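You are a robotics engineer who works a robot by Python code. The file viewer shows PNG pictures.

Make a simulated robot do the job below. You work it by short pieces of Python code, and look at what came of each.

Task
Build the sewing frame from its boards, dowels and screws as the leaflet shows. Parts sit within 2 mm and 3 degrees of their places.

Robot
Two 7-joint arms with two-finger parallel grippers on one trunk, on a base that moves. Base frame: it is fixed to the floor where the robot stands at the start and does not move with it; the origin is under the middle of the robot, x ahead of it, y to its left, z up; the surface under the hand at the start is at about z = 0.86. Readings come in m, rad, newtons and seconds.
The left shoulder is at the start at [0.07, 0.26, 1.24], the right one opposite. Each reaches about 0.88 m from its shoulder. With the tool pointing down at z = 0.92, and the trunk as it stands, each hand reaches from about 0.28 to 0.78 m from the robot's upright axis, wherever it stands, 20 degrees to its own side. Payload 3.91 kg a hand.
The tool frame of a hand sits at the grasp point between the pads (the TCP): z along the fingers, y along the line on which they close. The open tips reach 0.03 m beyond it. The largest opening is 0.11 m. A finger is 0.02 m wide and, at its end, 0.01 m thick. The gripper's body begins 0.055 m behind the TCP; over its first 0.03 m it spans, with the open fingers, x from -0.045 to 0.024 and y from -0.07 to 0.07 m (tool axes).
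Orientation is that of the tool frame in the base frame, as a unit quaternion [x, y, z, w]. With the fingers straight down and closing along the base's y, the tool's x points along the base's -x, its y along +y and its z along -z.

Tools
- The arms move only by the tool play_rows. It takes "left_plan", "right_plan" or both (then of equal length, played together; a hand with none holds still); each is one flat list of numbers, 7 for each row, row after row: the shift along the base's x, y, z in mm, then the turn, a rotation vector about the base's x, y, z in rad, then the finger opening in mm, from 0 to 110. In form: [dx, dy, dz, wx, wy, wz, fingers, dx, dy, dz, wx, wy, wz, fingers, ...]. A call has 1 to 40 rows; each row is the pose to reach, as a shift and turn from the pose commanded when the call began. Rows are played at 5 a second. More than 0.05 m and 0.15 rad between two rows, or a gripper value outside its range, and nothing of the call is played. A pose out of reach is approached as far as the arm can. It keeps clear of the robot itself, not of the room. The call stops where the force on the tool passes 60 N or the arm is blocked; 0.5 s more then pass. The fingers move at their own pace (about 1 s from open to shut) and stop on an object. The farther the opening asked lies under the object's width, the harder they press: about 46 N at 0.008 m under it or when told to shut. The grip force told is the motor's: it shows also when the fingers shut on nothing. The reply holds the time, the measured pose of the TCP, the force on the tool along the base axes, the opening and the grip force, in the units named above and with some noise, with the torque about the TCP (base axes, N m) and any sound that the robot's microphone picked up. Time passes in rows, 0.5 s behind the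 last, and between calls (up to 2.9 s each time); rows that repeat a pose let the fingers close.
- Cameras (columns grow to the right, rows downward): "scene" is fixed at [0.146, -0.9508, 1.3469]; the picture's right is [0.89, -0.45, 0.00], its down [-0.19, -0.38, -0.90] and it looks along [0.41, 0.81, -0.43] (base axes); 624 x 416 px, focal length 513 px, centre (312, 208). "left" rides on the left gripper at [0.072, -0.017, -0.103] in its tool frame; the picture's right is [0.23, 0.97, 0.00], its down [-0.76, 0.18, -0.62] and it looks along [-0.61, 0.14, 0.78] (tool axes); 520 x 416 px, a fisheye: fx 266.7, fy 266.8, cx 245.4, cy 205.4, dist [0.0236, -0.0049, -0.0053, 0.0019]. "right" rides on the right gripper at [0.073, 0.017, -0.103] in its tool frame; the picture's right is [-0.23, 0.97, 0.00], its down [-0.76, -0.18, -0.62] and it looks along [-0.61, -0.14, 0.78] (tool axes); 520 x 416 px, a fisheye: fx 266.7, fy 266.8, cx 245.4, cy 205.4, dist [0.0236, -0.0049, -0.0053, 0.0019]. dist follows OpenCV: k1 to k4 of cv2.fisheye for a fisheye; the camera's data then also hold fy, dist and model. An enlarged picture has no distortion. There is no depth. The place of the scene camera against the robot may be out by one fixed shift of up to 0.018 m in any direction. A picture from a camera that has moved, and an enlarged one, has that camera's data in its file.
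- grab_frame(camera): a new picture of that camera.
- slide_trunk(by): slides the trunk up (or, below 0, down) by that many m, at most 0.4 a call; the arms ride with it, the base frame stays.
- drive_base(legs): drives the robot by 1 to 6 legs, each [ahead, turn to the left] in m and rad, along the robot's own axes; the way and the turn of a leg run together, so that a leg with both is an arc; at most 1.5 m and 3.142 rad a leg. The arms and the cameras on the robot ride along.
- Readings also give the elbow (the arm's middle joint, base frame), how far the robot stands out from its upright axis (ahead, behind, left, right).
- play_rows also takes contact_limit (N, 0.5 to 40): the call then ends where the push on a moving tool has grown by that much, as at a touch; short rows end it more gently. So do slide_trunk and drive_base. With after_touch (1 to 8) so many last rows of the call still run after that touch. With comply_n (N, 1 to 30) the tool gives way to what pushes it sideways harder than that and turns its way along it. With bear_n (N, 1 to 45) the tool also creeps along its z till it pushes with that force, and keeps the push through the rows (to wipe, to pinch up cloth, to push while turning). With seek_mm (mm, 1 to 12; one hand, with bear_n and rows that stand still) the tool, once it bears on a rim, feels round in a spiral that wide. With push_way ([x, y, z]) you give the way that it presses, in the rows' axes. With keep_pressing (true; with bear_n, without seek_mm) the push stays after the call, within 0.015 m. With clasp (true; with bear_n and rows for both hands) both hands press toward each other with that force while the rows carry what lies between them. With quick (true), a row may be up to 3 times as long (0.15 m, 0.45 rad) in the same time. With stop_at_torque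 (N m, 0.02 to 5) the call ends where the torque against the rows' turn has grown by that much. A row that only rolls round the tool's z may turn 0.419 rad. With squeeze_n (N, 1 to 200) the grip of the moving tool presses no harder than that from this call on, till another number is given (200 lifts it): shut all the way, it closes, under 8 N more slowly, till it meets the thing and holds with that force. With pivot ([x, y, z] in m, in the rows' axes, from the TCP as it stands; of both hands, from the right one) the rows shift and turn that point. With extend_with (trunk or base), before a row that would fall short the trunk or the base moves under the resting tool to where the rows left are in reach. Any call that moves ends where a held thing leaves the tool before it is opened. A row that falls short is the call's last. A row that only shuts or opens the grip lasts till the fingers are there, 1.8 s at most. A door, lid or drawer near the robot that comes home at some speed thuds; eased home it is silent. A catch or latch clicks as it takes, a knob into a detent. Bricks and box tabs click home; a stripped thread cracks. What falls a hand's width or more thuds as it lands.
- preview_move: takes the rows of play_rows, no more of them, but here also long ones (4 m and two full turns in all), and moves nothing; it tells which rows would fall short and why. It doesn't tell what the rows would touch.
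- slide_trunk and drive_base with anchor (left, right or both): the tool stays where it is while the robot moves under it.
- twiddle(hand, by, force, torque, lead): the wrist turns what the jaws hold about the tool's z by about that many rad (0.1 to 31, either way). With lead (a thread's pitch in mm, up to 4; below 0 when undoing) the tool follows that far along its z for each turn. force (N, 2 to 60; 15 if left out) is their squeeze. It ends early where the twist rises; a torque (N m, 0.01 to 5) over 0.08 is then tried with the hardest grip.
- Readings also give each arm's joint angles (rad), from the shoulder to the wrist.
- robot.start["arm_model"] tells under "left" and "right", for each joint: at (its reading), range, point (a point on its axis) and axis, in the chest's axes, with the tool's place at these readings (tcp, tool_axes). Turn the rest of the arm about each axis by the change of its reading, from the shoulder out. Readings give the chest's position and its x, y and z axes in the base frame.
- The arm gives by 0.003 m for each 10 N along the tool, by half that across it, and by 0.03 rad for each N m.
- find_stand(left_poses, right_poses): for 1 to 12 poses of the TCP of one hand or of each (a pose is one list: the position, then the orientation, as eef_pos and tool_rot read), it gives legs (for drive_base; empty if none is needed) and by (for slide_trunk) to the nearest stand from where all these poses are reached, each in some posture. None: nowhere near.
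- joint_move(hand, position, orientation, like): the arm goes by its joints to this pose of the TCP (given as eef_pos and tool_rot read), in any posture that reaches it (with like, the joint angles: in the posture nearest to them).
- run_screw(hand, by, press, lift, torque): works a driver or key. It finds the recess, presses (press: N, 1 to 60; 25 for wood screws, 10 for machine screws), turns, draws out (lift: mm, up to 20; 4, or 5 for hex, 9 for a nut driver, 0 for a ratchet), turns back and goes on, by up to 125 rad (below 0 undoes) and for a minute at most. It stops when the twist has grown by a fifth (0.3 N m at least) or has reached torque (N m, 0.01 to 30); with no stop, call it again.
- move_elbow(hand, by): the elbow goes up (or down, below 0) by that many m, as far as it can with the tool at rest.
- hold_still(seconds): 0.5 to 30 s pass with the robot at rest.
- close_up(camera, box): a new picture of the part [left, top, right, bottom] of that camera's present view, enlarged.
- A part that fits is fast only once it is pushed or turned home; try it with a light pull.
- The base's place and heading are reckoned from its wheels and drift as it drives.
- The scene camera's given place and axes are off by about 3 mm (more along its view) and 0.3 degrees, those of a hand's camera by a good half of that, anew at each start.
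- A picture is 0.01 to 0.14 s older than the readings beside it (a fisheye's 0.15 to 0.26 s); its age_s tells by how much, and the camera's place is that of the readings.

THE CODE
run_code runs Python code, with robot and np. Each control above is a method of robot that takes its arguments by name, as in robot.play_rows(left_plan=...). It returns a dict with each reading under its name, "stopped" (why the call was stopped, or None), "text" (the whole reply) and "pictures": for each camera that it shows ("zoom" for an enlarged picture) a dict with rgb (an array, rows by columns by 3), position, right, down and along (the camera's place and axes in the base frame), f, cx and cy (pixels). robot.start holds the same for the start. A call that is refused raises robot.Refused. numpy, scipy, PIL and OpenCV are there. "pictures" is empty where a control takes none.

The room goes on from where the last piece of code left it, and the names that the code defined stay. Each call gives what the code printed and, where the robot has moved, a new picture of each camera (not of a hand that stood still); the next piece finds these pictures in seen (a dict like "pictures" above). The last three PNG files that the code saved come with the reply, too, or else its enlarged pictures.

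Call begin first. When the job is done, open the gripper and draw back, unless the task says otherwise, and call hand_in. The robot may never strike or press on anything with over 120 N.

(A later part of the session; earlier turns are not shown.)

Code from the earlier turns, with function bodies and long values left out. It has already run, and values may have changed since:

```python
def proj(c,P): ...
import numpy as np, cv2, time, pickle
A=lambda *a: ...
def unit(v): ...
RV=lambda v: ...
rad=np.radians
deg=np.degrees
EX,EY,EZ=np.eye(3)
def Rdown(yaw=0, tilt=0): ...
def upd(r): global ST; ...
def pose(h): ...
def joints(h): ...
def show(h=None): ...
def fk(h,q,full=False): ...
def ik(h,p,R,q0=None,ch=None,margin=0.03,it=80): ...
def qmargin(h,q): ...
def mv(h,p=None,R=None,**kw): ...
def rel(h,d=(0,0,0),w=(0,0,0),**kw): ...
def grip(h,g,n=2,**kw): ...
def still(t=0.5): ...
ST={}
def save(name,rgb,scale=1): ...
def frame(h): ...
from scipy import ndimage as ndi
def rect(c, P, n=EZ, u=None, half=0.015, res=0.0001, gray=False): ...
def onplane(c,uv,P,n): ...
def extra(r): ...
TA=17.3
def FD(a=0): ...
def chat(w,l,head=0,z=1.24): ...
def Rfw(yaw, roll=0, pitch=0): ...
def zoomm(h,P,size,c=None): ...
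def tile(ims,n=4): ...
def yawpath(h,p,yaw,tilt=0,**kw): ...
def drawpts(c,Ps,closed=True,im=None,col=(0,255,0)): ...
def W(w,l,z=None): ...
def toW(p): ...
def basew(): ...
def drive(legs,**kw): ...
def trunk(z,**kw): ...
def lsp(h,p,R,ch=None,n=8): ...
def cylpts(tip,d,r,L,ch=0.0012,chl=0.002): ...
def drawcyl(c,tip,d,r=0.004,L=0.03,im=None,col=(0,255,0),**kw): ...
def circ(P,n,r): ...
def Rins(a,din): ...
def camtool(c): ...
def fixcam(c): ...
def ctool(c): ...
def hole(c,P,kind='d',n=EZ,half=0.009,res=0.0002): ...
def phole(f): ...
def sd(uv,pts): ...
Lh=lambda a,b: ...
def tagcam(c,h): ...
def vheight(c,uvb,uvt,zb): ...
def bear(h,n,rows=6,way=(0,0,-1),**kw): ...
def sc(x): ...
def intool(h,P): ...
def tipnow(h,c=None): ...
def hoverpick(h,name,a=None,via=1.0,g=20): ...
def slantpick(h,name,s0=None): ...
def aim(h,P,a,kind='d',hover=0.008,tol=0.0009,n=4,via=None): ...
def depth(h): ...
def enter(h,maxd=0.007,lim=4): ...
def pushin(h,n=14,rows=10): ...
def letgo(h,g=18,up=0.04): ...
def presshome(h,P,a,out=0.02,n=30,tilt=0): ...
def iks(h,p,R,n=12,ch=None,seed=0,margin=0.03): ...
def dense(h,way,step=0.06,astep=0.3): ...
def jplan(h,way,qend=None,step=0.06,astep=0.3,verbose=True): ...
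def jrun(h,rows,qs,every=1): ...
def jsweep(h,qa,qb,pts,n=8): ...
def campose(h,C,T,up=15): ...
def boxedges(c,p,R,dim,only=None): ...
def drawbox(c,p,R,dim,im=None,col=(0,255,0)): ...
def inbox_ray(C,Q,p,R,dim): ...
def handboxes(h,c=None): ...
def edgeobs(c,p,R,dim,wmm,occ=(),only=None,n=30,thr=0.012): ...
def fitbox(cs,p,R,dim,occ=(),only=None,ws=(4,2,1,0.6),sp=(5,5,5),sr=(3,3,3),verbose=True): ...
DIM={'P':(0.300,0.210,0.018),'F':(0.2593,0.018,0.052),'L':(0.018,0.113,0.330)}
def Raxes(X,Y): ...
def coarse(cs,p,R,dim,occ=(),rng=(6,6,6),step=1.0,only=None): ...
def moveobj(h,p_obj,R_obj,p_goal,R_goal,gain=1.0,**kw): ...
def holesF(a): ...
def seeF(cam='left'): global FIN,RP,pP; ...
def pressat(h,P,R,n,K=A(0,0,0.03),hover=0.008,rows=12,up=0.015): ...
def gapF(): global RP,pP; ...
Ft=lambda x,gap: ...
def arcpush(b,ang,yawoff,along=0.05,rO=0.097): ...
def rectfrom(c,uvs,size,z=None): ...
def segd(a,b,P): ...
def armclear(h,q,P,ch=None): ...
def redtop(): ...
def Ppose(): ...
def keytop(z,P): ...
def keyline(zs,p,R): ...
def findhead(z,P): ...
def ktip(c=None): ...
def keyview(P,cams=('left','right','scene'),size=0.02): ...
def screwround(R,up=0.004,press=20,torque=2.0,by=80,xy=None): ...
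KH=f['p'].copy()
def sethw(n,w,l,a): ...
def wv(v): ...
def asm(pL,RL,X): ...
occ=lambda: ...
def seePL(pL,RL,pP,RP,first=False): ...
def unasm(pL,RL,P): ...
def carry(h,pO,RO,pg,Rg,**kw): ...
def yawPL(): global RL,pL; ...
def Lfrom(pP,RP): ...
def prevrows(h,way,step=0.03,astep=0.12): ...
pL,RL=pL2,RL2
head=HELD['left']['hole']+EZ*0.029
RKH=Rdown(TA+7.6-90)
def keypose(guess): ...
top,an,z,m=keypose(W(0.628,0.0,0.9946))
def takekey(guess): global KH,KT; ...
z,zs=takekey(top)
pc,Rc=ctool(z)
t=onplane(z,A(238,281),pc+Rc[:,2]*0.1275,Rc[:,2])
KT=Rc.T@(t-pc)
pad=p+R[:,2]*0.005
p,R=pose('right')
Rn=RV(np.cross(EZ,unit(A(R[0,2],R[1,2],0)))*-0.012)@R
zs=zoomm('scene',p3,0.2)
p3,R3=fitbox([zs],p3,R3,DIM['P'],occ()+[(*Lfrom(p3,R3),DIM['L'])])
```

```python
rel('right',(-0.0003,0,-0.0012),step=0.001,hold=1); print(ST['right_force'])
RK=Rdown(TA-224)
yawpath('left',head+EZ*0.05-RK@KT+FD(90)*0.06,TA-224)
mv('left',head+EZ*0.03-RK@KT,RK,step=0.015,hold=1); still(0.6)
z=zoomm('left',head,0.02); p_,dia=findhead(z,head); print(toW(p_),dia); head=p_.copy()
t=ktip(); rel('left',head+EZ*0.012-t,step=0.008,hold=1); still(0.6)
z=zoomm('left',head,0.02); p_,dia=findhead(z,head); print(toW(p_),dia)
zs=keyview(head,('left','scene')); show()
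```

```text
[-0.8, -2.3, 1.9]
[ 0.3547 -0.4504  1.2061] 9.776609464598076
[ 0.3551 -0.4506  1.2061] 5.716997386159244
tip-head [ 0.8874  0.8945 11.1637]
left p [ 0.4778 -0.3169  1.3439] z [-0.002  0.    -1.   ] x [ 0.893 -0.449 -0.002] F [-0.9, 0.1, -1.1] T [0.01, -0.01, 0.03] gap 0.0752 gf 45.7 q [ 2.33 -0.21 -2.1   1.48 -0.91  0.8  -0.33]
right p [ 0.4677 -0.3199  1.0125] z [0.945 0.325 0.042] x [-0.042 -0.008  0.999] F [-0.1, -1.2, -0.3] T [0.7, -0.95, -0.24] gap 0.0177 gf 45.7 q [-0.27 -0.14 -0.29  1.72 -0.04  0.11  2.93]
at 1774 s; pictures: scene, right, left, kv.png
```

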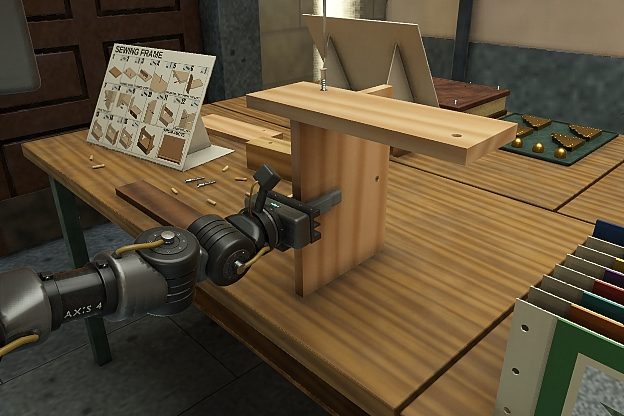

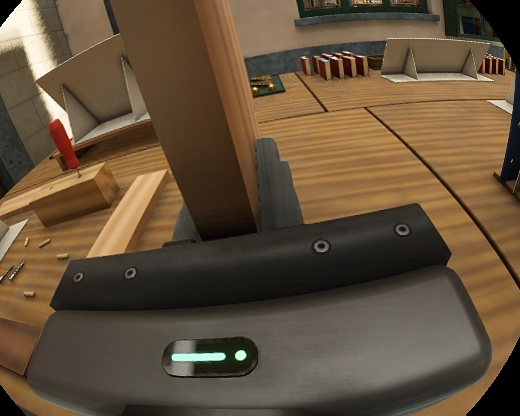

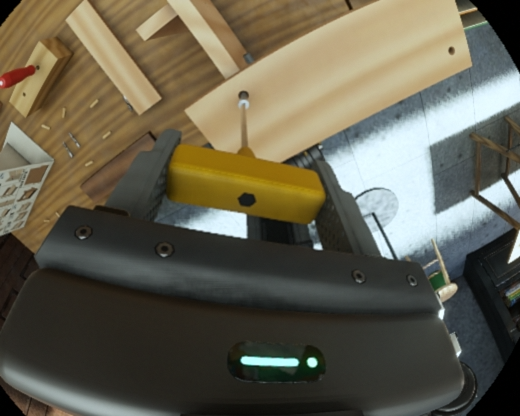

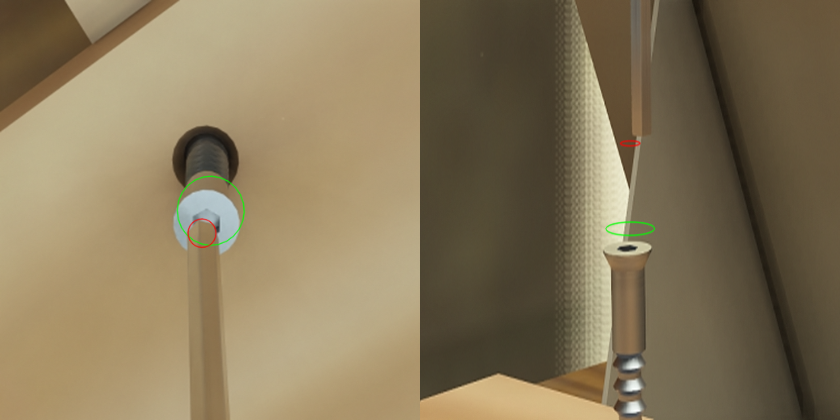

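```python
p,R=pose('right'); Rn=RV(np.cross(EZ,unit(A(R[0,2],R[1,2],0)))*-0.03+EZ*-0.006)@R
mv('right',p,Rn,astep=0.01,hold=2); still(0.5); show('right')
SR=unit(FD()*0.715-FD(90)*0.70)
rel('left',-SR*0.0022-EZ*0.005,step=0.003,hold=1); still(0.6)
def keyview(P,cams=('left','scene'),size=0.018):
    ims=[];zs={}
    t=ktip()
    for cn in cams:
        z=zoomm(cn,P+EZ*0.003,size); zs[cn]=z
        im=drawpts(z,circ(P,EZ,0.005)); im=drawpts(z,circ(t,EZ,0.002),im=im,col=(255,0,0)); ims.append(im)
    save('kv.png',tile(ims,3)); print('tip-head',(toW(t)-toW(P))*1000); return zs
zs=keyview(head)
```

```text
right p [ 0.4679 -0.3204  1.0126] z [0.943 0.327 0.051] x [-0.049 -0.015  0.999] F [0.3, -0.7, 3.6] T [0.21, 0.5, -0.01] gap 0.0177 gf 45.9 q [-0.27 -0.14 -0.29  1.72 -0.04  0.12  2.93]
tip-head [-1.2617  1.7628  5.4162]
at 1777 s; pictures: scene, right, left, kv.png
```

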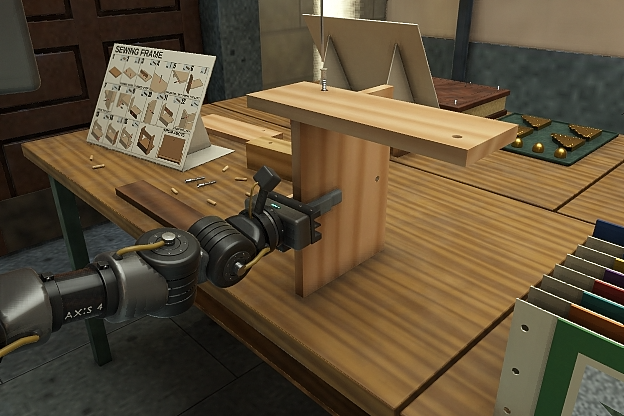

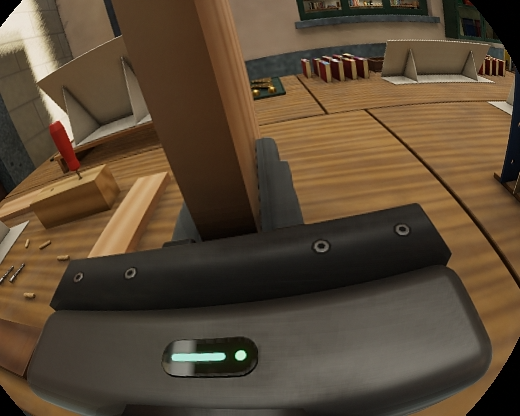

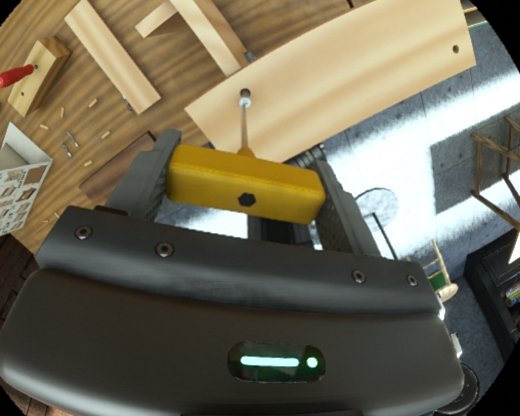

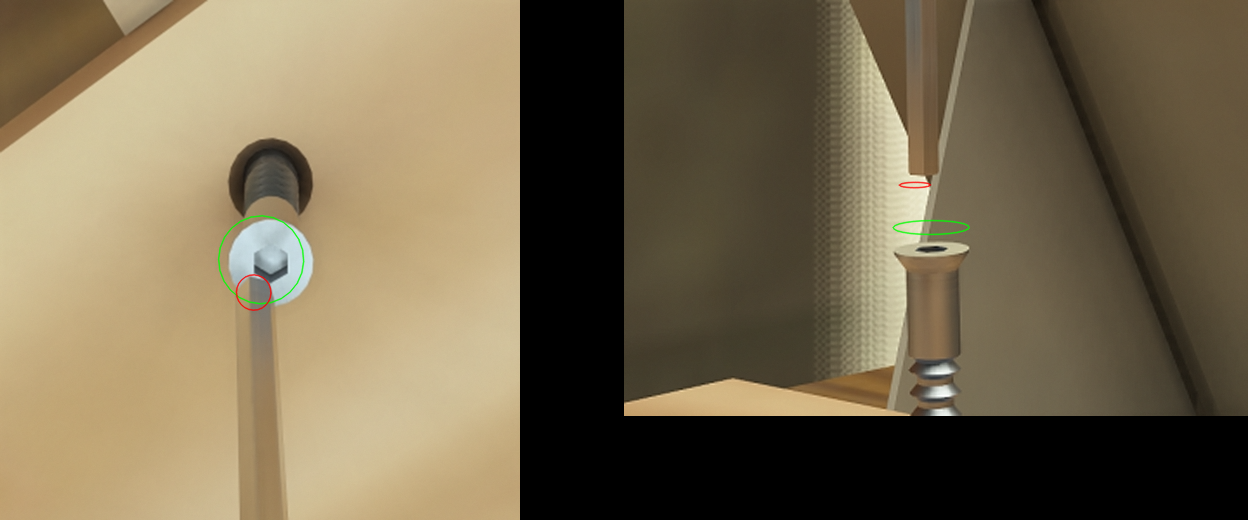

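```python
def fix2(dl,ds):
    c=zs['left']; n1=unit(np.cross(head-c['position'],EZ)); n1=n1*np.sign(n1@c['right'])
    s=zs['scene']; n2=unit(np.cross(head-s['position'],EZ)); n2=n2*np.sign(n2@s['right'])
    return np.linalg.solve(np.array([n1,n2,EZ]),A(dl,ds,0))*0.001
d=fix2(1.9,0.75); print(d)
rel('left',d-EZ*0.003,step=0.003,hold=1); still(0.6); zs=keyview(head)
p,R=pose('left'); txy=p+R@KT
r=upd(robot.run_screw(hand='left',by=80,press=20,lift=5,torque=2.0)); print(extra(r),r['stopped'],toW(ktip()))
save('a.png',zoomm('scene',head-EZ*0.01,0.03)['rgb']); show()
```

```text
[-0.0002 -0.0019  0.    ]
tip-head [-2.2081 -0.2698  2.3826]
the left upper arm leant on something, up to 66 N | hardest press of base, trunk or arm so far: 66 N | stops so far: 1 | stopped: the arm was blocked; the commanded pose is now the measured one | turned: 0.0 the arm was blocked; the commanded pose is now the measured one [ 0.3513 -0.4477  1.2026]
left p [ 0.4766 -0.3161  1.3296] z [-0.031  0.033 -0.999] x [-0.506 -0.863 -0.013] F [-0.6, -0.2, -0.1] T [-0.02, -0.03, -0.02] gap 0.0752 gf 45.2 q [ 2.44 -0.3  -2.37  1.52 -0.48  0.9  -1.76]
right p [ 0.4682 -0.3199  1.0124] z [0.945 0.322 0.053] x [-0.053 -0.01   0.999] F [-0.8, -0.9, -3.5] T [0.34, 0.02, 0.08] gap 0.0177 gf 45.9 q [-0.27 -0.14 -0.29  1.72 -0.04  0.13  2.92]
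at 1798 s; hardest press of base, trunk or arm so far: 66 N; pictures: scene, right, left, kv.png, a.png
```

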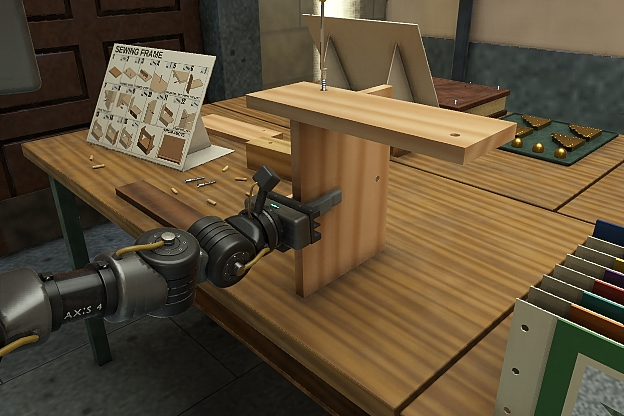

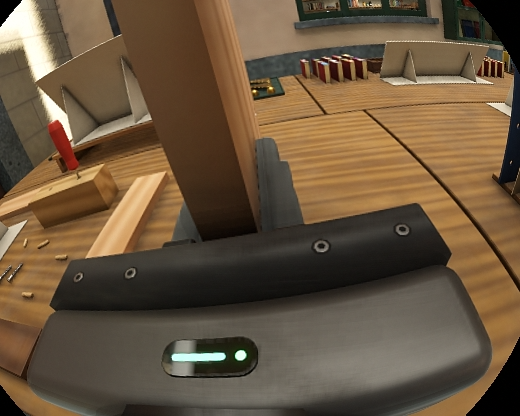

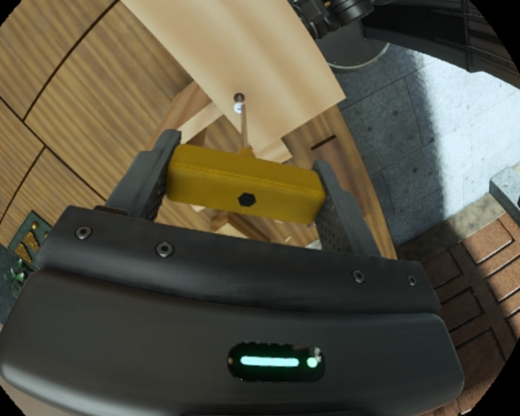

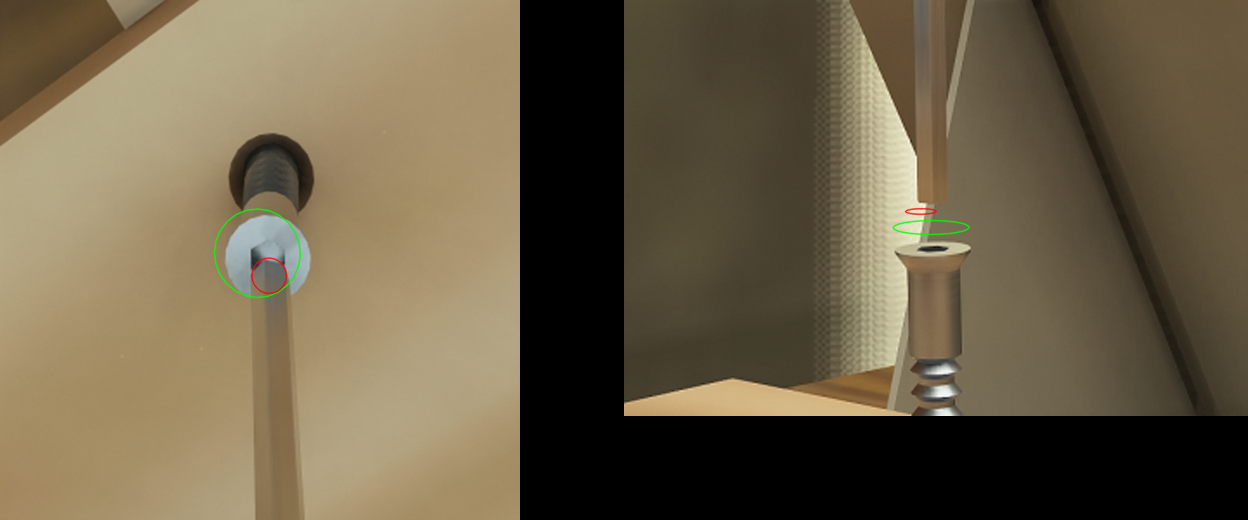

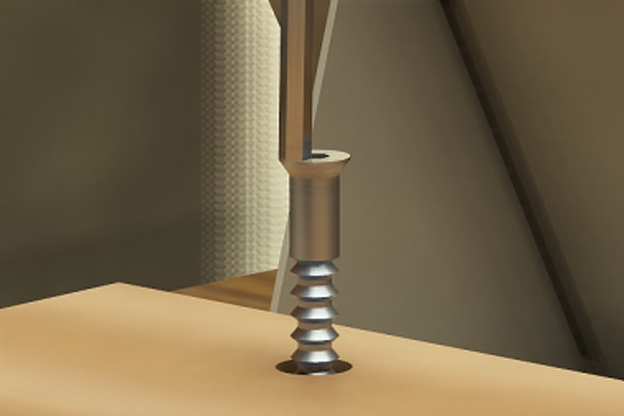

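```python
print(toW(A(ST['left_elbow'])),ST['chest position'])
p,R=pose('left'); mv('left',p+EZ*0.015+FD(90)*0.03,R,step=0.008); show('left')
pr,Rr=pose('right'); qr=joints('right'); ql=joints('left')
def nulls(h,p,R,q,ch,n=60,st=0.06):
    q,e=ik(h,p,R,q,ch,0.0,150)
    if e>1e-3: return []
    out=[q]
    for s in(1,-1):
        qq=q.copy(); last=None
        for i in range(n):
            pp,RR,pts,axs=fk(h,qq,True); J=np.vstack([np.cross(axs,pp-pts).T,axs.T]); nv=np.linalg.svd(J)[2][-1]
            if last is None: nv=nv*np.sign(nv[2])*s
            elif nv@last<0: nv=-nv
            last=nv; q2,e=ik(h,p,R,qq+nv*st,ch,0.0,15)
            if e>1e-3 or np.linalg.norm(q2-qq)<0.01: break
            qq=q2; out.append(qq) if s>0 else out.insert(0,qq)
    return out
for bw,bl,hd in [(-0.1,-0.274,-14),(-0.1,-0.274,-24),(-0.1,-0.274,-32),(-0.06,-0.29,-32),(-0.1,-0.4,-14),(-0.12,-0.45,-5),(-0.14,-0.5,0)]:
    ch=chat(bw,bl,hd,1.425); print(bw,bl,hd)
    o=[q for q in nulls('right',pr,Rr,qr,ch) if qmargin('right',q)>0.06]
    print('  R',[q.round(2) for q in (o[:1]+o[-1:])])
    o=[q for q in nulls('left',head+EZ*0.135,RK,A(2.27,-0.19,-2.0,1.46,-1.06,0.74,-0.4),ch) if qmargin('left',q)>0.1]
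    print('  L',[q.round(2) for q in (o[:1]+o[-1:])])
```

```text
[ 0.2317 -0.2313  1.683 ] [-0.0096, -0.2882, 1.425]
  [left] the left upper arm leant on something, up to 18 N | hardest press of base, trunk or arm so far: 66 N | stops so far: 1
left p [ 0.4689 -0.287   1.3444] z [-0.031  0.033 -0.999] x [-0.506 -0.863 -0.013] F [0.5, 0.2, -0.4] T [-0.02, -0.04, 0.03] gap 0.0752 gf 45.3 q [ 2.44 -0.2  -2.26  1.6  -0.66  0.86 -1.86]
-0.1 -0.274 -14
  R [array([-0.28, -0.14, -0.28,  1.72, -0.04,  0.13,  2.93]), array([-0.3 , -0.33, -0.01,  1.71, -0.35,  0.11,  2.78])]
  L [array([ 2.48, -0.29, -2.37,  1.54, -0.44,  0.88, -0.09]), array([ 2.14, -0.18, -1.8 ,  1.38, -1.35,  0.62, -0.53])]
-0.1 -0.274 -24
  R [array([-0.18, -0.13, -0.45,  1.61, -0.02,  0.11,  2.94]), array([-0.24, -0.32, -0.14,  1.6 , -0.37,  0.09,  2.75])]
  L [array([ 2.53, -0.14, -2.46,  1.74, -0.4 ,  0.79,  0.  ]), array([ 2.14,  0.05, -1.79,  1.63, -1.35,  0.56, -0.35])]
-0.1 -0.274 -32
  R [array([-0.12, -0.17, -0.53,  1.52, -0.08,  0.11,  2.93]), array([-0.18, -0.33, -0.25,  1.51, -0.37,  0.08,  2.74])]
  L [array([ 2.53,  0.03, -2.44,  1.88, -0.54,  0.71,  0.01]), array([ 2.16,  0.23, -1.81,  1.81, -1.34,  0.54, -0.21])]
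-0.06 -0.29 -32
  R [array([-0.2 , -0.1 , -0.61,  1.61,  0.  ,  0.12,  2.94]), array([-0.31, -0.33, -0.24,  1.6 , -0.42,  0.08,  2.7 ])]
  L [array([ 2.62,  0.  , -2.45,  2.02, -0.41,  0.66,  0.14]), array([ 2.16,  0.24, -1.72,  1.97, -1.34,  0.52, -0.04])]
-0.1 -0.4 -14
  R [array([-0.18, -0.17, -0.76,  1.54,  0.45,  0.21,  2.94]), array([-0.31, -0.34, -0.43,  1.55,  0.05,  0.25,  2.71])]
  L [array([ 2.58, -0.04, -2.44,  1.93, -0.42,  0.7 , -0.17]), array([ 2.14,  0.18, -1.73,  1.85, -1.36,  0.52, -0.41])]
-0.12 -0.45 -5
  R [array([-0.16, -0.24, -0.72,  1.47,  0.58,  0.27,  2.93]), array([-0.24, -0.33, -0.53,  1.49,  0.34,  0.31,  2.79])]
  L [array([ 2.55, -0.09, -2.44,  1.82, -0.42,  0.75, -0.33]), array([ 2.14,  0.11, -1.76,  1.73, -1.36,  0.54, -0.63])]
-0.14 -0.5 0
  R [array([-0.11, -0.33, -0.69,  1.35,  0.65,  0.33,  2.93]), array([-0.11, -0.33, -0.69,  1.35,  0.65,  0.33,  2.93])]
  L [array([ 2.5 , -0.07, -2.45,  1.76, -0.48,  0.77, -0.5 ]), array([ 2.15,  0.11, -1.82,  1.66, -1.34,  0.56, -0.8 ])]
at 1799 s; hardest press of base, trunk or arm so far: 66 N; pictures: scene, left
```

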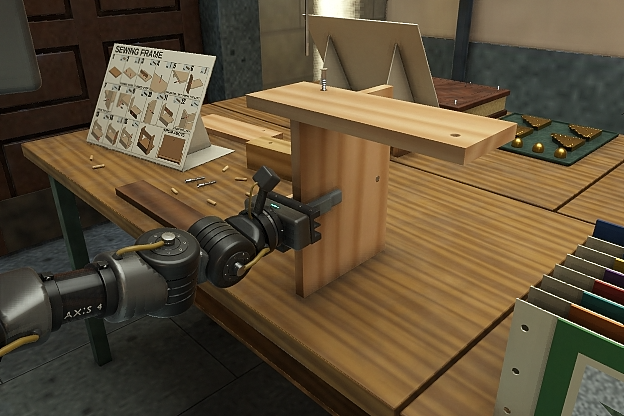

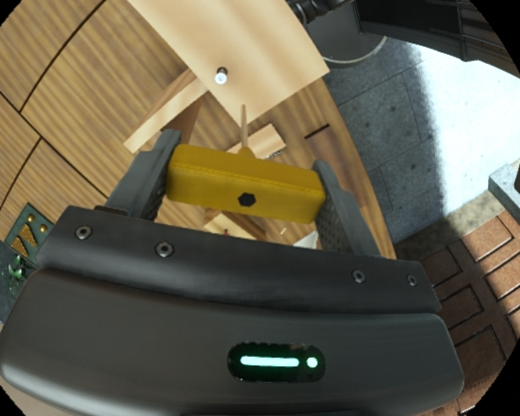

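```python
mv('left',W(0.36,-0.22,1.37),RK); print(joints('left').round(2))
r=upd(robot.move_elbow(hand='right',by=-0.01)); print(extra(r)); show('right')
drive([(0.02,rad(-9))],anchor='right'); show('right')
```

```text
[left] hardest press of base, trunk or arm so far: 66 N | stops so far: 1
[ 2.47  0.38 -2.1   2.09 -1.03  0.64 -0.43]
hardest press of base, trunk or arm so far: 66 N | stops so far: 1
right p [ 0.4686 -0.3196  1.0125] z [0.946 0.319 0.063] x [-0.063 -0.012  0.998] F [-0.6, -0.9, -6.2] T [0.18, 0.31, -0.06] gap 0.0177 gf 46.2 q [-0.24 -0.05 -0.42  1.71  0.13  0.14  3.  ]
drive hardest press of base, trunk or arm so far: 66 N | stops so far: 1 (array([-0.0817, -0.282 ]), -22.93, 1.4243)
right p [ 0.4697 -0.3207  1.013 ] z [0.947 0.314 0.07 ] x [-0.072 -0.005  0.997] F [-0.4, -3.5, -3.6] T [-0.12, 0.23, -0.12] gap 0.0177 gf 46.1 q [-0.2  -0.07 -0.54  1.65  0.09  0.15  2.96]
at 1807 s; hardest press of base, trunk or arm so far: 66 N; pictures: scene, right, left
```

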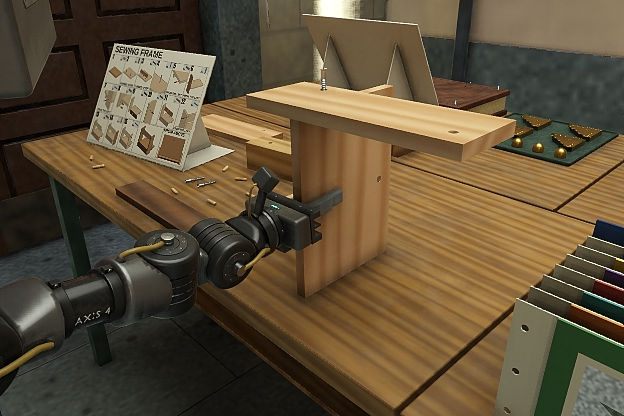

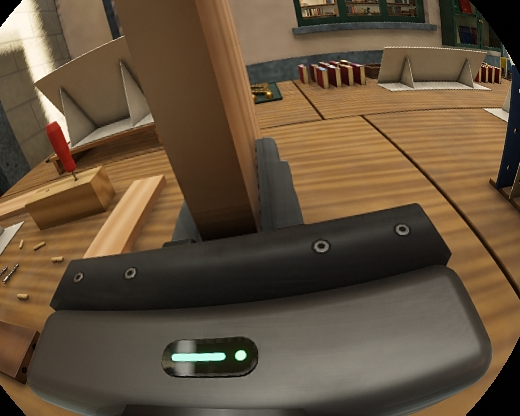

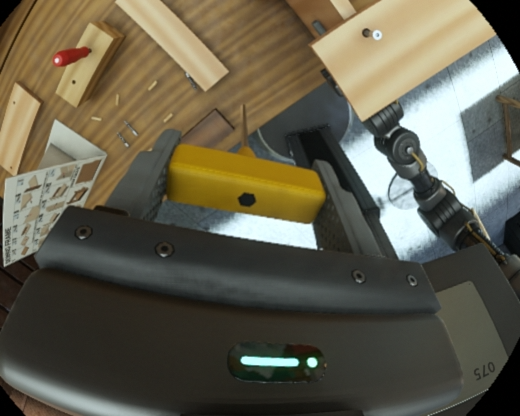

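```python
_ex=extra
def extra(r): return ' | '.join(s for s in _ex(r).split(' | ') if s and not s.startswith('stops so far') and s!='hardest press of base, trunk or arm so far: 66 N')
drive([(0.015,rad(-9))],anchor='right'); still(0.6); show()
zs=zoomm('scene',p3,0.2); p3=coarse([zs],p3,R3,DIM['P'],occ()+[(*Lfrom(p3,R3),DIM['L'])],rng=(10,10,4),step=2); p3,R3=fitbox([zs],p3,R3,DIM['P'],occ()+[(*Lfrom(p3,R3),DIM['L'])]); print([wv(R3[:,i]).round(3) for i in range(3)],toW(p3))
save('b.png',drawbox(zs,*Lfrom(p3,R3),DIM['L'],drawbox(zs,p3,R3,DIM['P'])),1.5)
```

```text
drive  (array([-0.0667, -0.2854]), -32.5, 1.4243)
left p [ 0.4869 -0.2404  1.368 ] z [-0.006  0.    -1.   ] x [ 0.705 -0.709 -0.005] F [0.7, 0.8, -0.5] T [0.0, 0.01, 0.02] gap 0.0752 gf 45.6 q [ 2.46  0.39 -2.09  2.08 -1.05  0.65 -0.44]
right p [ 0.4698 -0.3228  1.0136] z [0.95  0.301 0.088] x [-0.091 -0.004  0.996] F [-1.0, -0.3, -9.2] T [0.38, 0.09, 0.02] gap 0.0177 gf 45.6 q [-0.18 -0.12 -0.62  1.57  0.01  0.18  2.92]
  coarse [-8. -8.  2.] 4.28
  fit shift [1.3 0.5 0.8] turn [-0.67  0.85 -0.53] 0-1-1:16/42 0-1+1:14/46 0+1+1:13/65 1-1-1:18/24 1+1-1:21/25 1+1+1:66/70 2-1+1:0/8 2+1-1:2/8
[array([-0.012, -0.009, -1.   ]), array([ 1.   ,  0.018, -0.012]), array([ 0.018, -1.   ,  0.008])] [ 0.397  -0.4566  1.0092]
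at 1810 s; hardest press of base, trunk or arm so far: 66 N; pictures: scene, left, b.png
```

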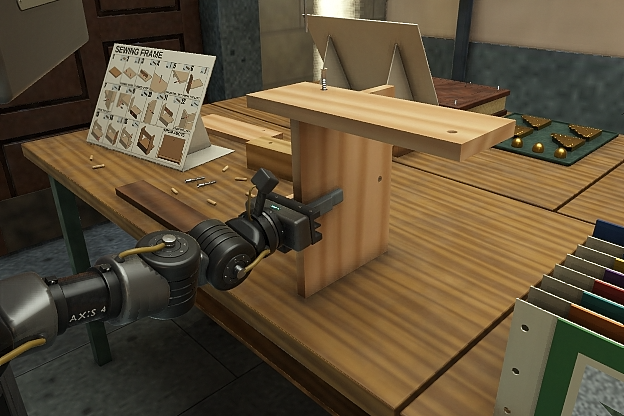

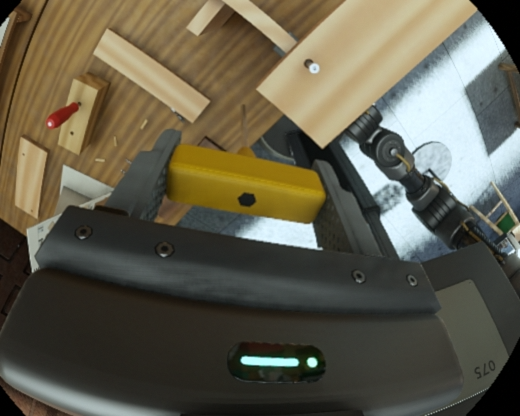

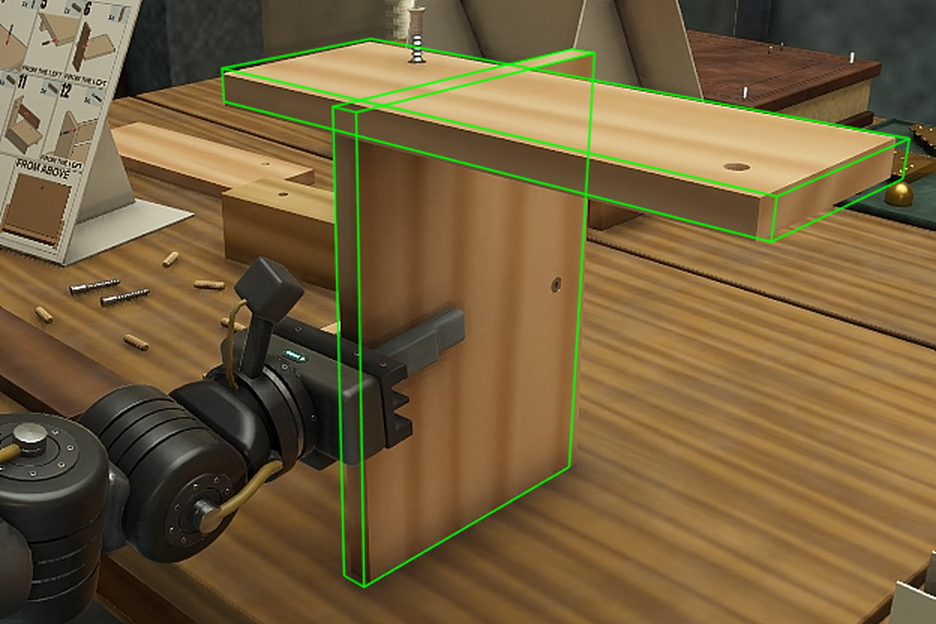

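```python
p,R=pose('right'); Rn=Rfw(0.1,0,-4.0)
print(prevrows('right',[(p,Rn)],astep=0.01))
mv('right',p,Rn,astep=0.01,hold=2,lax=True); still(0.5); show('right')
rel('right',(0,0,-0.002),step=0.001,hold=2,lax=True); still(0.5); show('right')
mv('left',head+EZ*0.05-RK@KT+FD(90)*0.01,RK,step=0.015,hold=1); still(0.6); show('left')
cl=frame('left'); z1=zoomm('left',asm(pL,RL,(0,56,140)),0.2,cl)
pL2=coarse([z1],pL,RL,DIM['L'],occ(),rng=(10,10,0),step=1.0); pL2,RL2=fitbox([z1],pL2,RL,DIM['L'],occ(),ws=(8,4,2,1,0.6))
print([wv(RL2[:,i]).round(3) for i in range(3)],toW(pL2)); save('a.png',drawbox(z1,asm(pL2,RL2,(168,137.5,61)),RL2,DIM['P'],drawbox(z1,pL2,RL2,DIM['L'])),1.6)
```

```text
every row is in reach
right p [ 0.47   -0.3229  1.0139] z [0.951 0.297 0.087] x [-0.086 -0.017  0.996] F [0.3, -2.5, -8.9] T [0.15, -0.13, -0.37] gap 0.0177 gf 46.4 q [-0.18 -0.12 -0.61  1.57  0.01  0.18  2.93]
right p [ 0.4697 -0.3228  1.0135] z [0.95  0.3   0.088] x [-0.086 -0.02   0.996] F [1.3, -1.5, -6.2] T [0.47, -0.79, -0.32] gap 0.0177 gf 46.0 q [-0.18 -0.12 -0.61  1.57  0.01  0.18  2.94]
left p [ 0.4707 -0.3126  1.3845] z [-0.003  0.005 -1.   ] x [ 0.894 -0.448 -0.005] F [0.2, -0.8, -0.4] T [-0.03, 0.02, -0.03] gap 0.0752 gf 46.3 q [ 2.42  0.23 -1.98  1.96 -1.07  0.7  -0.04]
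  coarse [-5. -6.  0.] 6.08
  fit shift [1.  1.3 0. ] turn [-1.01  1.   -1.46] 0+1-1:5/8 0+1+1:1/8 1-1-1:16/37 1+1-1:14/37 2-1-1:66/90 2-1+1:33/90 2+1+1:12/90
[array([-0.01 , -0.015, -1.   ]), array([ 1.   ,  0.014, -0.01 ]), array([ 0.014, -1.   ,  0.014])] [ 0.3209 -0.5588  1.1662]
at 1815 s; hardest press of base, trunk or arm so far: 66 N; pictures: scene, right, left, a.png
```

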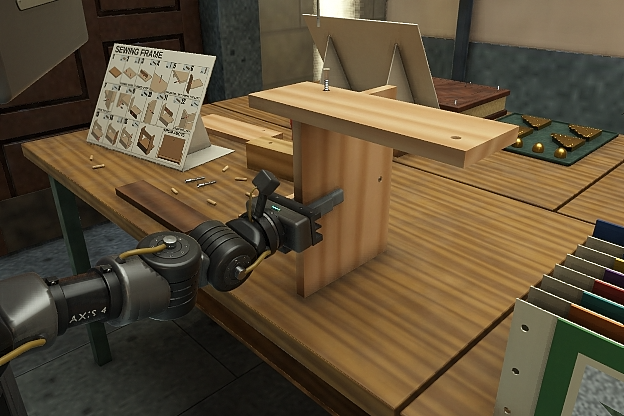

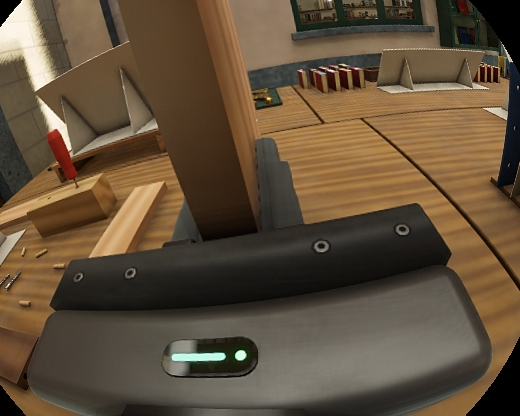

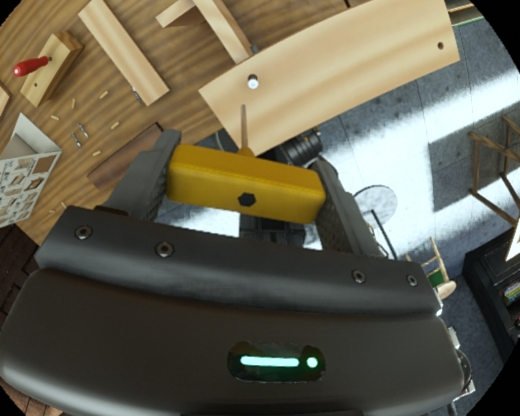

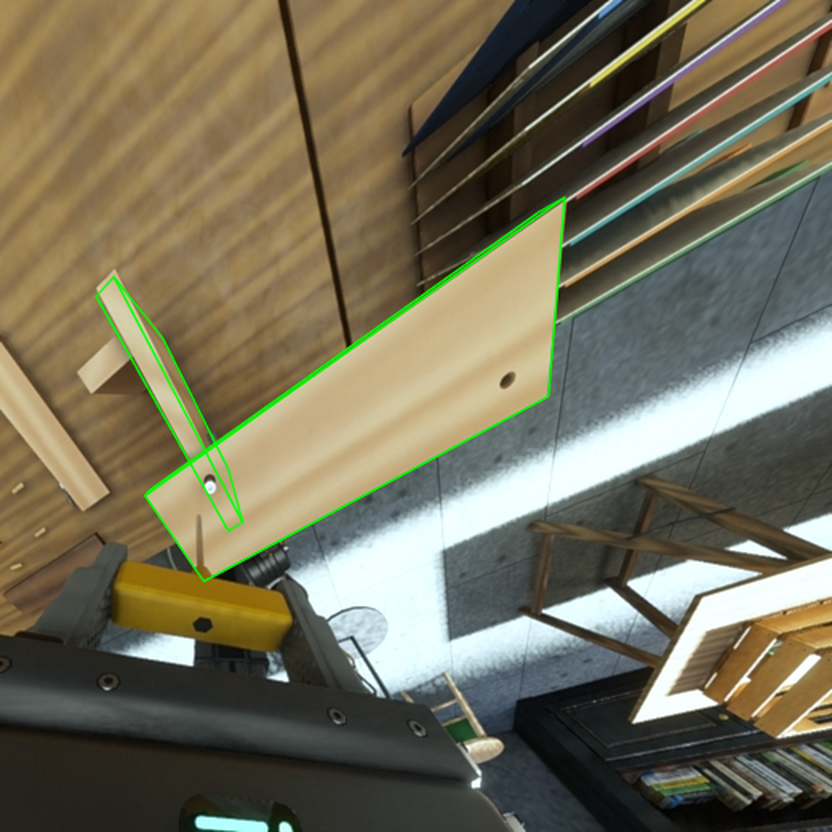

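```python
def relieve(h,Fd=(0,0,0),Td=(0,0,0),n=3,g=0.6):
    for i in range(n):
        still(0.5); F=A(ST[h+'_mean force'])-A(Fd); T=A(ST[h+'_wrist_torque'])-A(Td)
        print('  strain',F.round(1),T.round(2))
        if np.linalg.norm(F)<2.5 and np.linalg.norm(T)<0.25: break
        rel(h,F*0.0002*g,T*0.03*g,step=0.001,astep=0.01,hold=1,lax=True)
relieve('right',(0,0,1),pose('right')[1][:,2]*0.4,n=4); show('right')
z=zoomm('left',head,0.025); 
p_,dia=findhead(z,head-FD(90)*0.006); print(toW(p_),dia); head=p_.copy()
t=ktip(); rel('left',head+EZ*0.009-t,step=0.008,hold=1); still(0.6)
zs=keyview(head); show('left')
```

```text
strain [ 1.1 -1.1 -2. ] [ 0.27 -1.05 -0.31]
  strain [ 0.2 -1.4  1. ] [-0.15  0.15 -0.03]
right p [ 0.4696 -0.3227  1.0135] z [0.949 0.301 0.097] x [-0.093 -0.026  0.995] F [-0.5, -1.8, 1.9] T [0.23, 0.27, 0.01] gap 0.0177 gf 45.6 q [-0.18 -0.12 -0.61  1.56  0.    0.19  2.94]
[ 0.3555 -0.4559  1.2061] 9.788973804069983
tip-head [ 0.1789 -0.6688 10.8733]
left p [ 0.4796 -0.324   1.3427] z [-0.001  0.004 -1.   ] x [ 0.894 -0.448 -0.003] F [0.0, 0.0, -1.1] T [0.0, -0.01, 0.0] gap 0.0752 gf 45.8 q [ 2.35  0.2  -2.01  1.96 -1.03  0.61 -0.02]
at 1819 s; hardest press of base, trunk or arm so far: 66 N; pictures: scene, left, kv.png
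```

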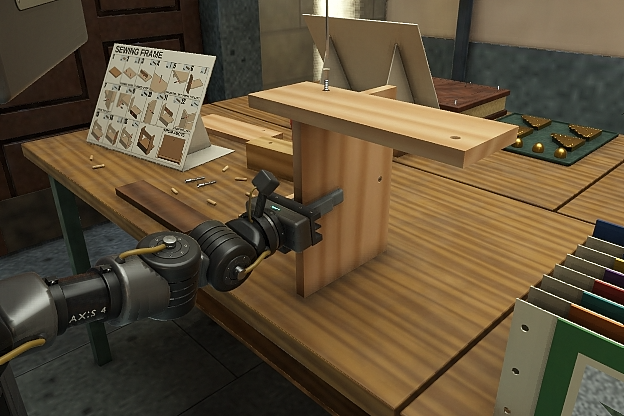

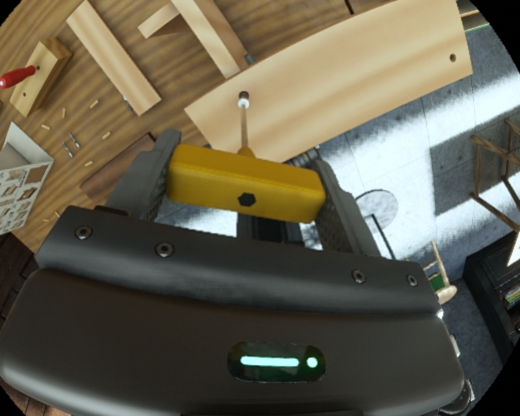

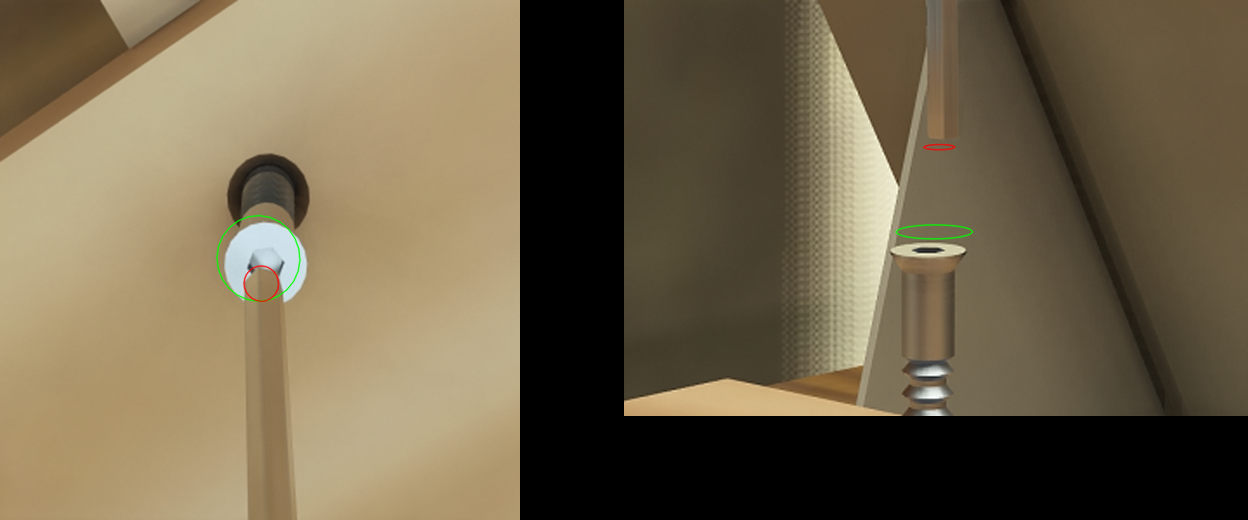

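```python
d=fix2(0.3,-1.9)
rel('left',d-EZ*0.009,step=0.003,hold=1); still(0.6); zs=keyview(head)
p,R=pose('left'); txy=p+R@KT
r=upd(robot.run_screw(hand='left',by=80,press=20,lift=5,torque=2.0)); print(extra(r),r['stopped'],toW(ktip()),toW(txy))
save('a.png',zoomm('scene',head-EZ*0.01,0.03)['rgb']); show()
```

```text
tip-head [-1.3211  0.3951  1.8909]
turned: 2.443 None [ 0.3551 -0.4517  1.2059] [ 0.3549 -0.453   1.2081]
left p [ 0.4821 -0.321   1.3327] z [-0.002  0.048 -0.999] x [-0.95  -0.312 -0.014] F [0.6, -0.1, -0.3] T [-0.01, 0.02, -0.02] gap 0.0752 gf 45.5 q [ 2.26  0.19 -1.92  1.93 -1.18  0.58 -2.42]
right p [ 0.4697 -0.3229  1.0136] z [0.949 0.298 0.105] x [-0.101 -0.03   0.994] F [0.6, -0.7, 1.6] T [0.32, 0.13, -0.03] gap 0.0177 gf 46.8 q [-0.17 -0.12 -0.61  1.55  0.    0.2   2.94]
at 1889 s; hardest press of base, trunk or arm so far: 66 N; pictures: scene, left, kv.png, a.png
```

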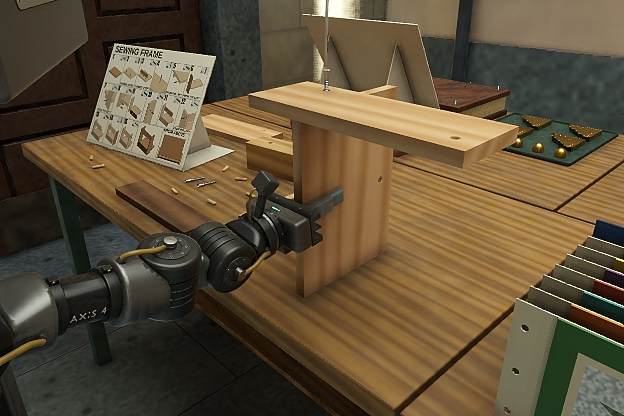

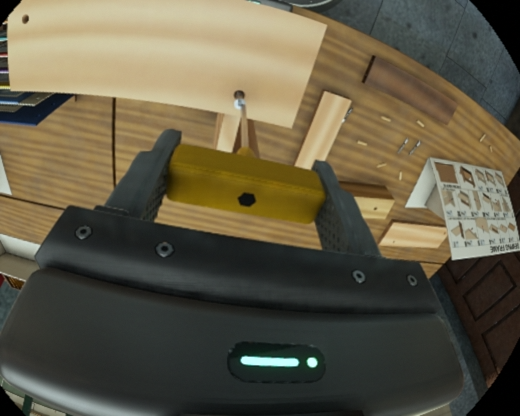

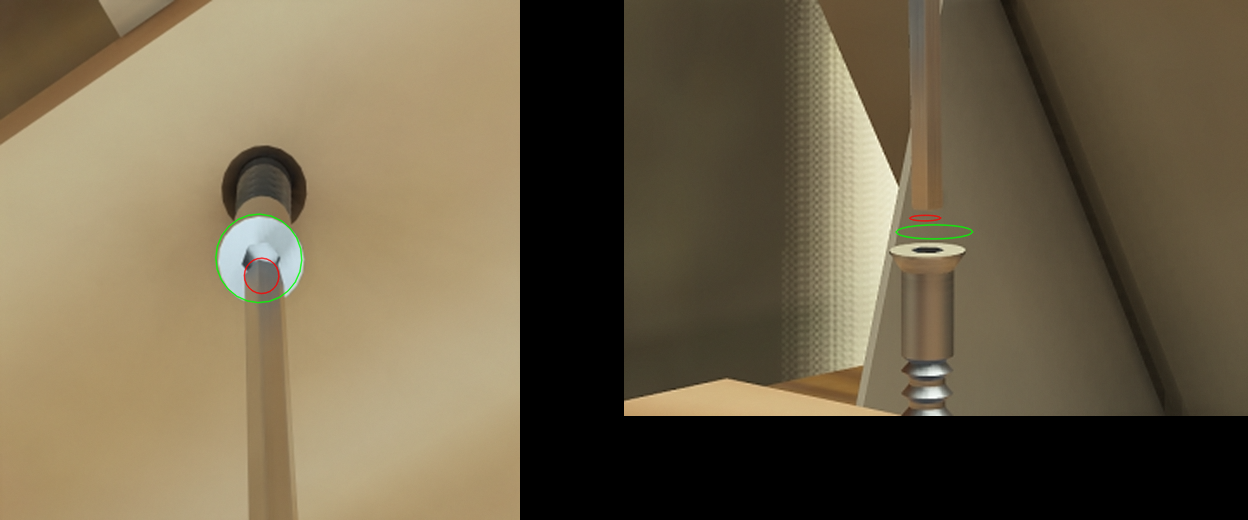

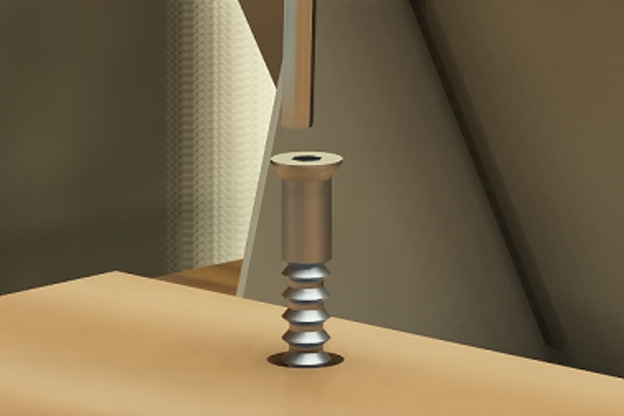

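```python
for i in range(2):
    r=screwround(RK,xy=txy,up=0.002)
    if r['stopped']: break
save('a.png',zoomm('scene',head-EZ*0.01,0.03)['rgb']); show()
```

```text
round: turned: 0.0 | stopped: the bit has found no recess | stopped the bit has found no recess | tip [ 0.3494 -0.4506  1.1946] lean 3.2 F [-0.1, -0.2, -0.4] T [0.0, 0.03, 0.02] gap 0.0752
left p [ 0.476  -0.3175  1.3221] z [-0.047 -0.028 -0.998] x [ 0.9   -0.436 -0.031] F [-0.1, -0.2, -0.4] T [0.0, 0.03, 0.02] gap 0.0752 gf 45.6 q [ 2.08  0.29 -1.7   1.96 -1.35  0.49 -0.05]
right p [ 0.4696 -0.3227  1.0136] z [0.949 0.298 0.105] x [-0.102 -0.027  0.994] F [0.4, -0.7, 0.2] T [0.34, 0.08, -0.17] gap 0.0177 gf 46.0 q [-0.17 -0.12 -0.61  1.55  0.    0.2   2.94]
at 1958 s; hardest press of base, trunk or arm so far: 66 N; pictures: scene, left, a.png
```

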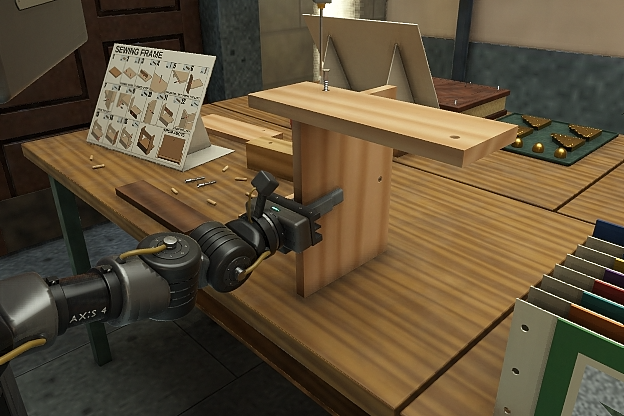

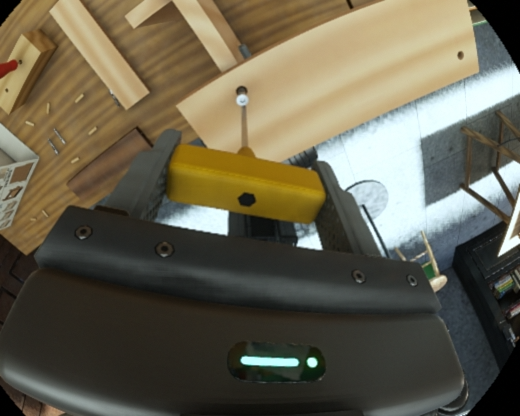

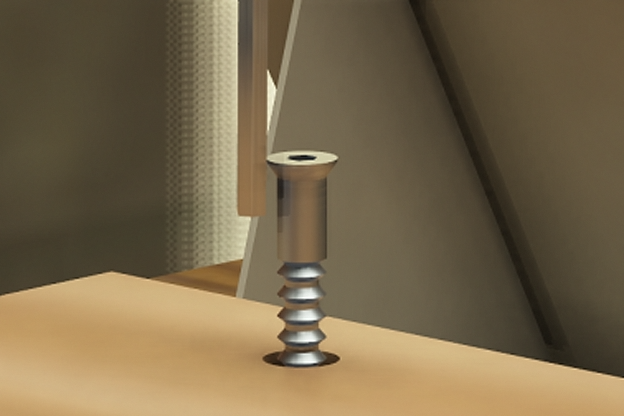

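```python
p,R=pose('left'); mv('left',p+EZ*0.02,R,step=0.005); mv('left',A(txy[0],txy[1],1.213)-RK@KT,RK,step=0.005,hold=1); still(0.6)
src='''
def headfit(z,P,r=0.00495):
    """outline of the screw head in a hand camera picture, on the level plane through P"""
    res=0.0001; im,Gd=rect(z,P,EZ,FD(),0.012,res); im=np.log(np.nan_to_num(im,nan=128)+15).astype(np.float32)
    gx=ndi.gaussian_filter(im,(1.5,1.5,0),order=(0,1,0)); gy=ndi.gaussian_filter(im,(1.5,1.5,0),order=(1,0,0))
    br=lambda g:g[...,2]
    N=int((r+0.001)/res); yy,xx=np.mgrid[-N:N+1,-N:N+1]*res; rr=np.hypot(xx,yy)+1e-9; ring=np.exp(-((rr-r)/0.00018)**2); ring/=ring.sum()
    m=np.hypot(br(gx),br(gy)); k=np.tanh(m/0.02)/(m+1e-9)
    s=-(cv2.filter2D(br(gx)*k,-1,(ring*xx/rr).astype(np.float32))+cv2.filter2D(br(gy)*k,-1,(ring*yy/rr).astype(np.float32)))
    s[np.linalg.norm(Gd-P,axis=-1)>0.0055]=-9; j=np.unravel_index(s.argmax(),s.shape)
    return Gd[j],float(s[j])
def sceneaim(z,t,hd):
    """scene picture: recess centre and shaft centre on the upright plane through the head"""
    n=unit(A(*(z['position']-hd)[:2],0)); res=0.0001
    im,Gd=rect(z,hd,n,EZ,(0.008,0.008),res); g=np.nan_to_num(im,nan=200).mean(-1)
    el=(z['position'][2]-hd[2])/np.linalg.norm((z['position']-hd)[:2])
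    yy,xx=np.mgrid[-30:31,-50:51]*res; rr=np.hypot(xx,yy/el); kin=(rr<0.0018)*1.0; ko=((rr>0.0028)&(rr<0.0045))*1.0
    s=cv2.filter2D(np.log(g+10).astype(np.float32),-1,(ko/ko.sum()-kin/kin.sum()).astype(np.float32)); s[:15]=s[-15:]=-9; s[:,:25]=s[:,-25:]=-9
    j=np.unravel_index(s.argmax(),s.shape); rec=Gd[j]
    tp=onplane(z,proj(z,t),hd,n); im,G2=rect(z,tp+EZ*0.007,n,EZ,(0.004,0.006),res); pr=np.nanmean(np.log(im+10),0)
    gr=np.linalg.norm(ndi.gaussian_filter1d(pr,1.2,axis=0,order=1),axis=1); best=(-1,60)
    for a in range(15,65):
        for w in range(39,48):
            v=np.sqrt(gr[a]*gr[a+w])*np.exp(-((a+w/2-60)/25)**2)
            if v>best[0]: best=(v,a+w/2)
    side=np.cross(n,EZ); sh=tp+side*(0.006-best[1]*res)
    return rec,sh,side,float(s[j])
'''
open('lib29.py','w').write(src); exec(src)
def keyaim(hd,show_=True):
    c=frame('left'); t=ktip(c); zl=zoomm('left',hd+EZ*0.002,0.018,c); zsn=zoomm('scene',hd+EZ*0.004,0.02)
    rec,sh,side,sc=sceneaim(zsn,t,hd+SOFF)
    gapz=sh[2]-rec[2]+TOFF
    hp,s2=headfit(zl,A(hd[0],hd[1],t[2]-gapz))
    n1=unit(np.cross(hp-zl['position'],EZ)); d=np.linalg.solve(np.array([n1,side,EZ]),A((hp-t)@n1,(rec-sh)@side,0))
    print('  aim',(wv(d)*1000).round(1)[:2],'hand only',(wv(hp-t)*1000).round(1)[:2],'gap %.1f'%(gapz*1000),'scores %.2f %.2f'%(sc,s2))
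    if show_:
        a=drawpts(zl,circ(t,EZ,0.002),im=drawpts(zl,circ(hp,EZ,0.00495)),col=(255,0,0)); b=drawpts(zsn,circ(sh,EZ,0.002),im=drawpts(zsn,circ(rec,EZ,0.002)),col=(255,0,0)); save('kv.png',tile([a,b],2))
    return d,gapz,t+d-EZ*gapz
SOFF=A(0,0,-0.001); TOFF=0.0013
d,gz,hd=keyaim(A(txy[0],txy[1],1.202))
```

```text
aim [1.7 0.7] hand only [1.5 0.9] gap 12.9 scores 1.30 0.91
at 1961 s; hardest press of base, trunk or arm so far: 66 N; pictures: scene, left, kv.png
```

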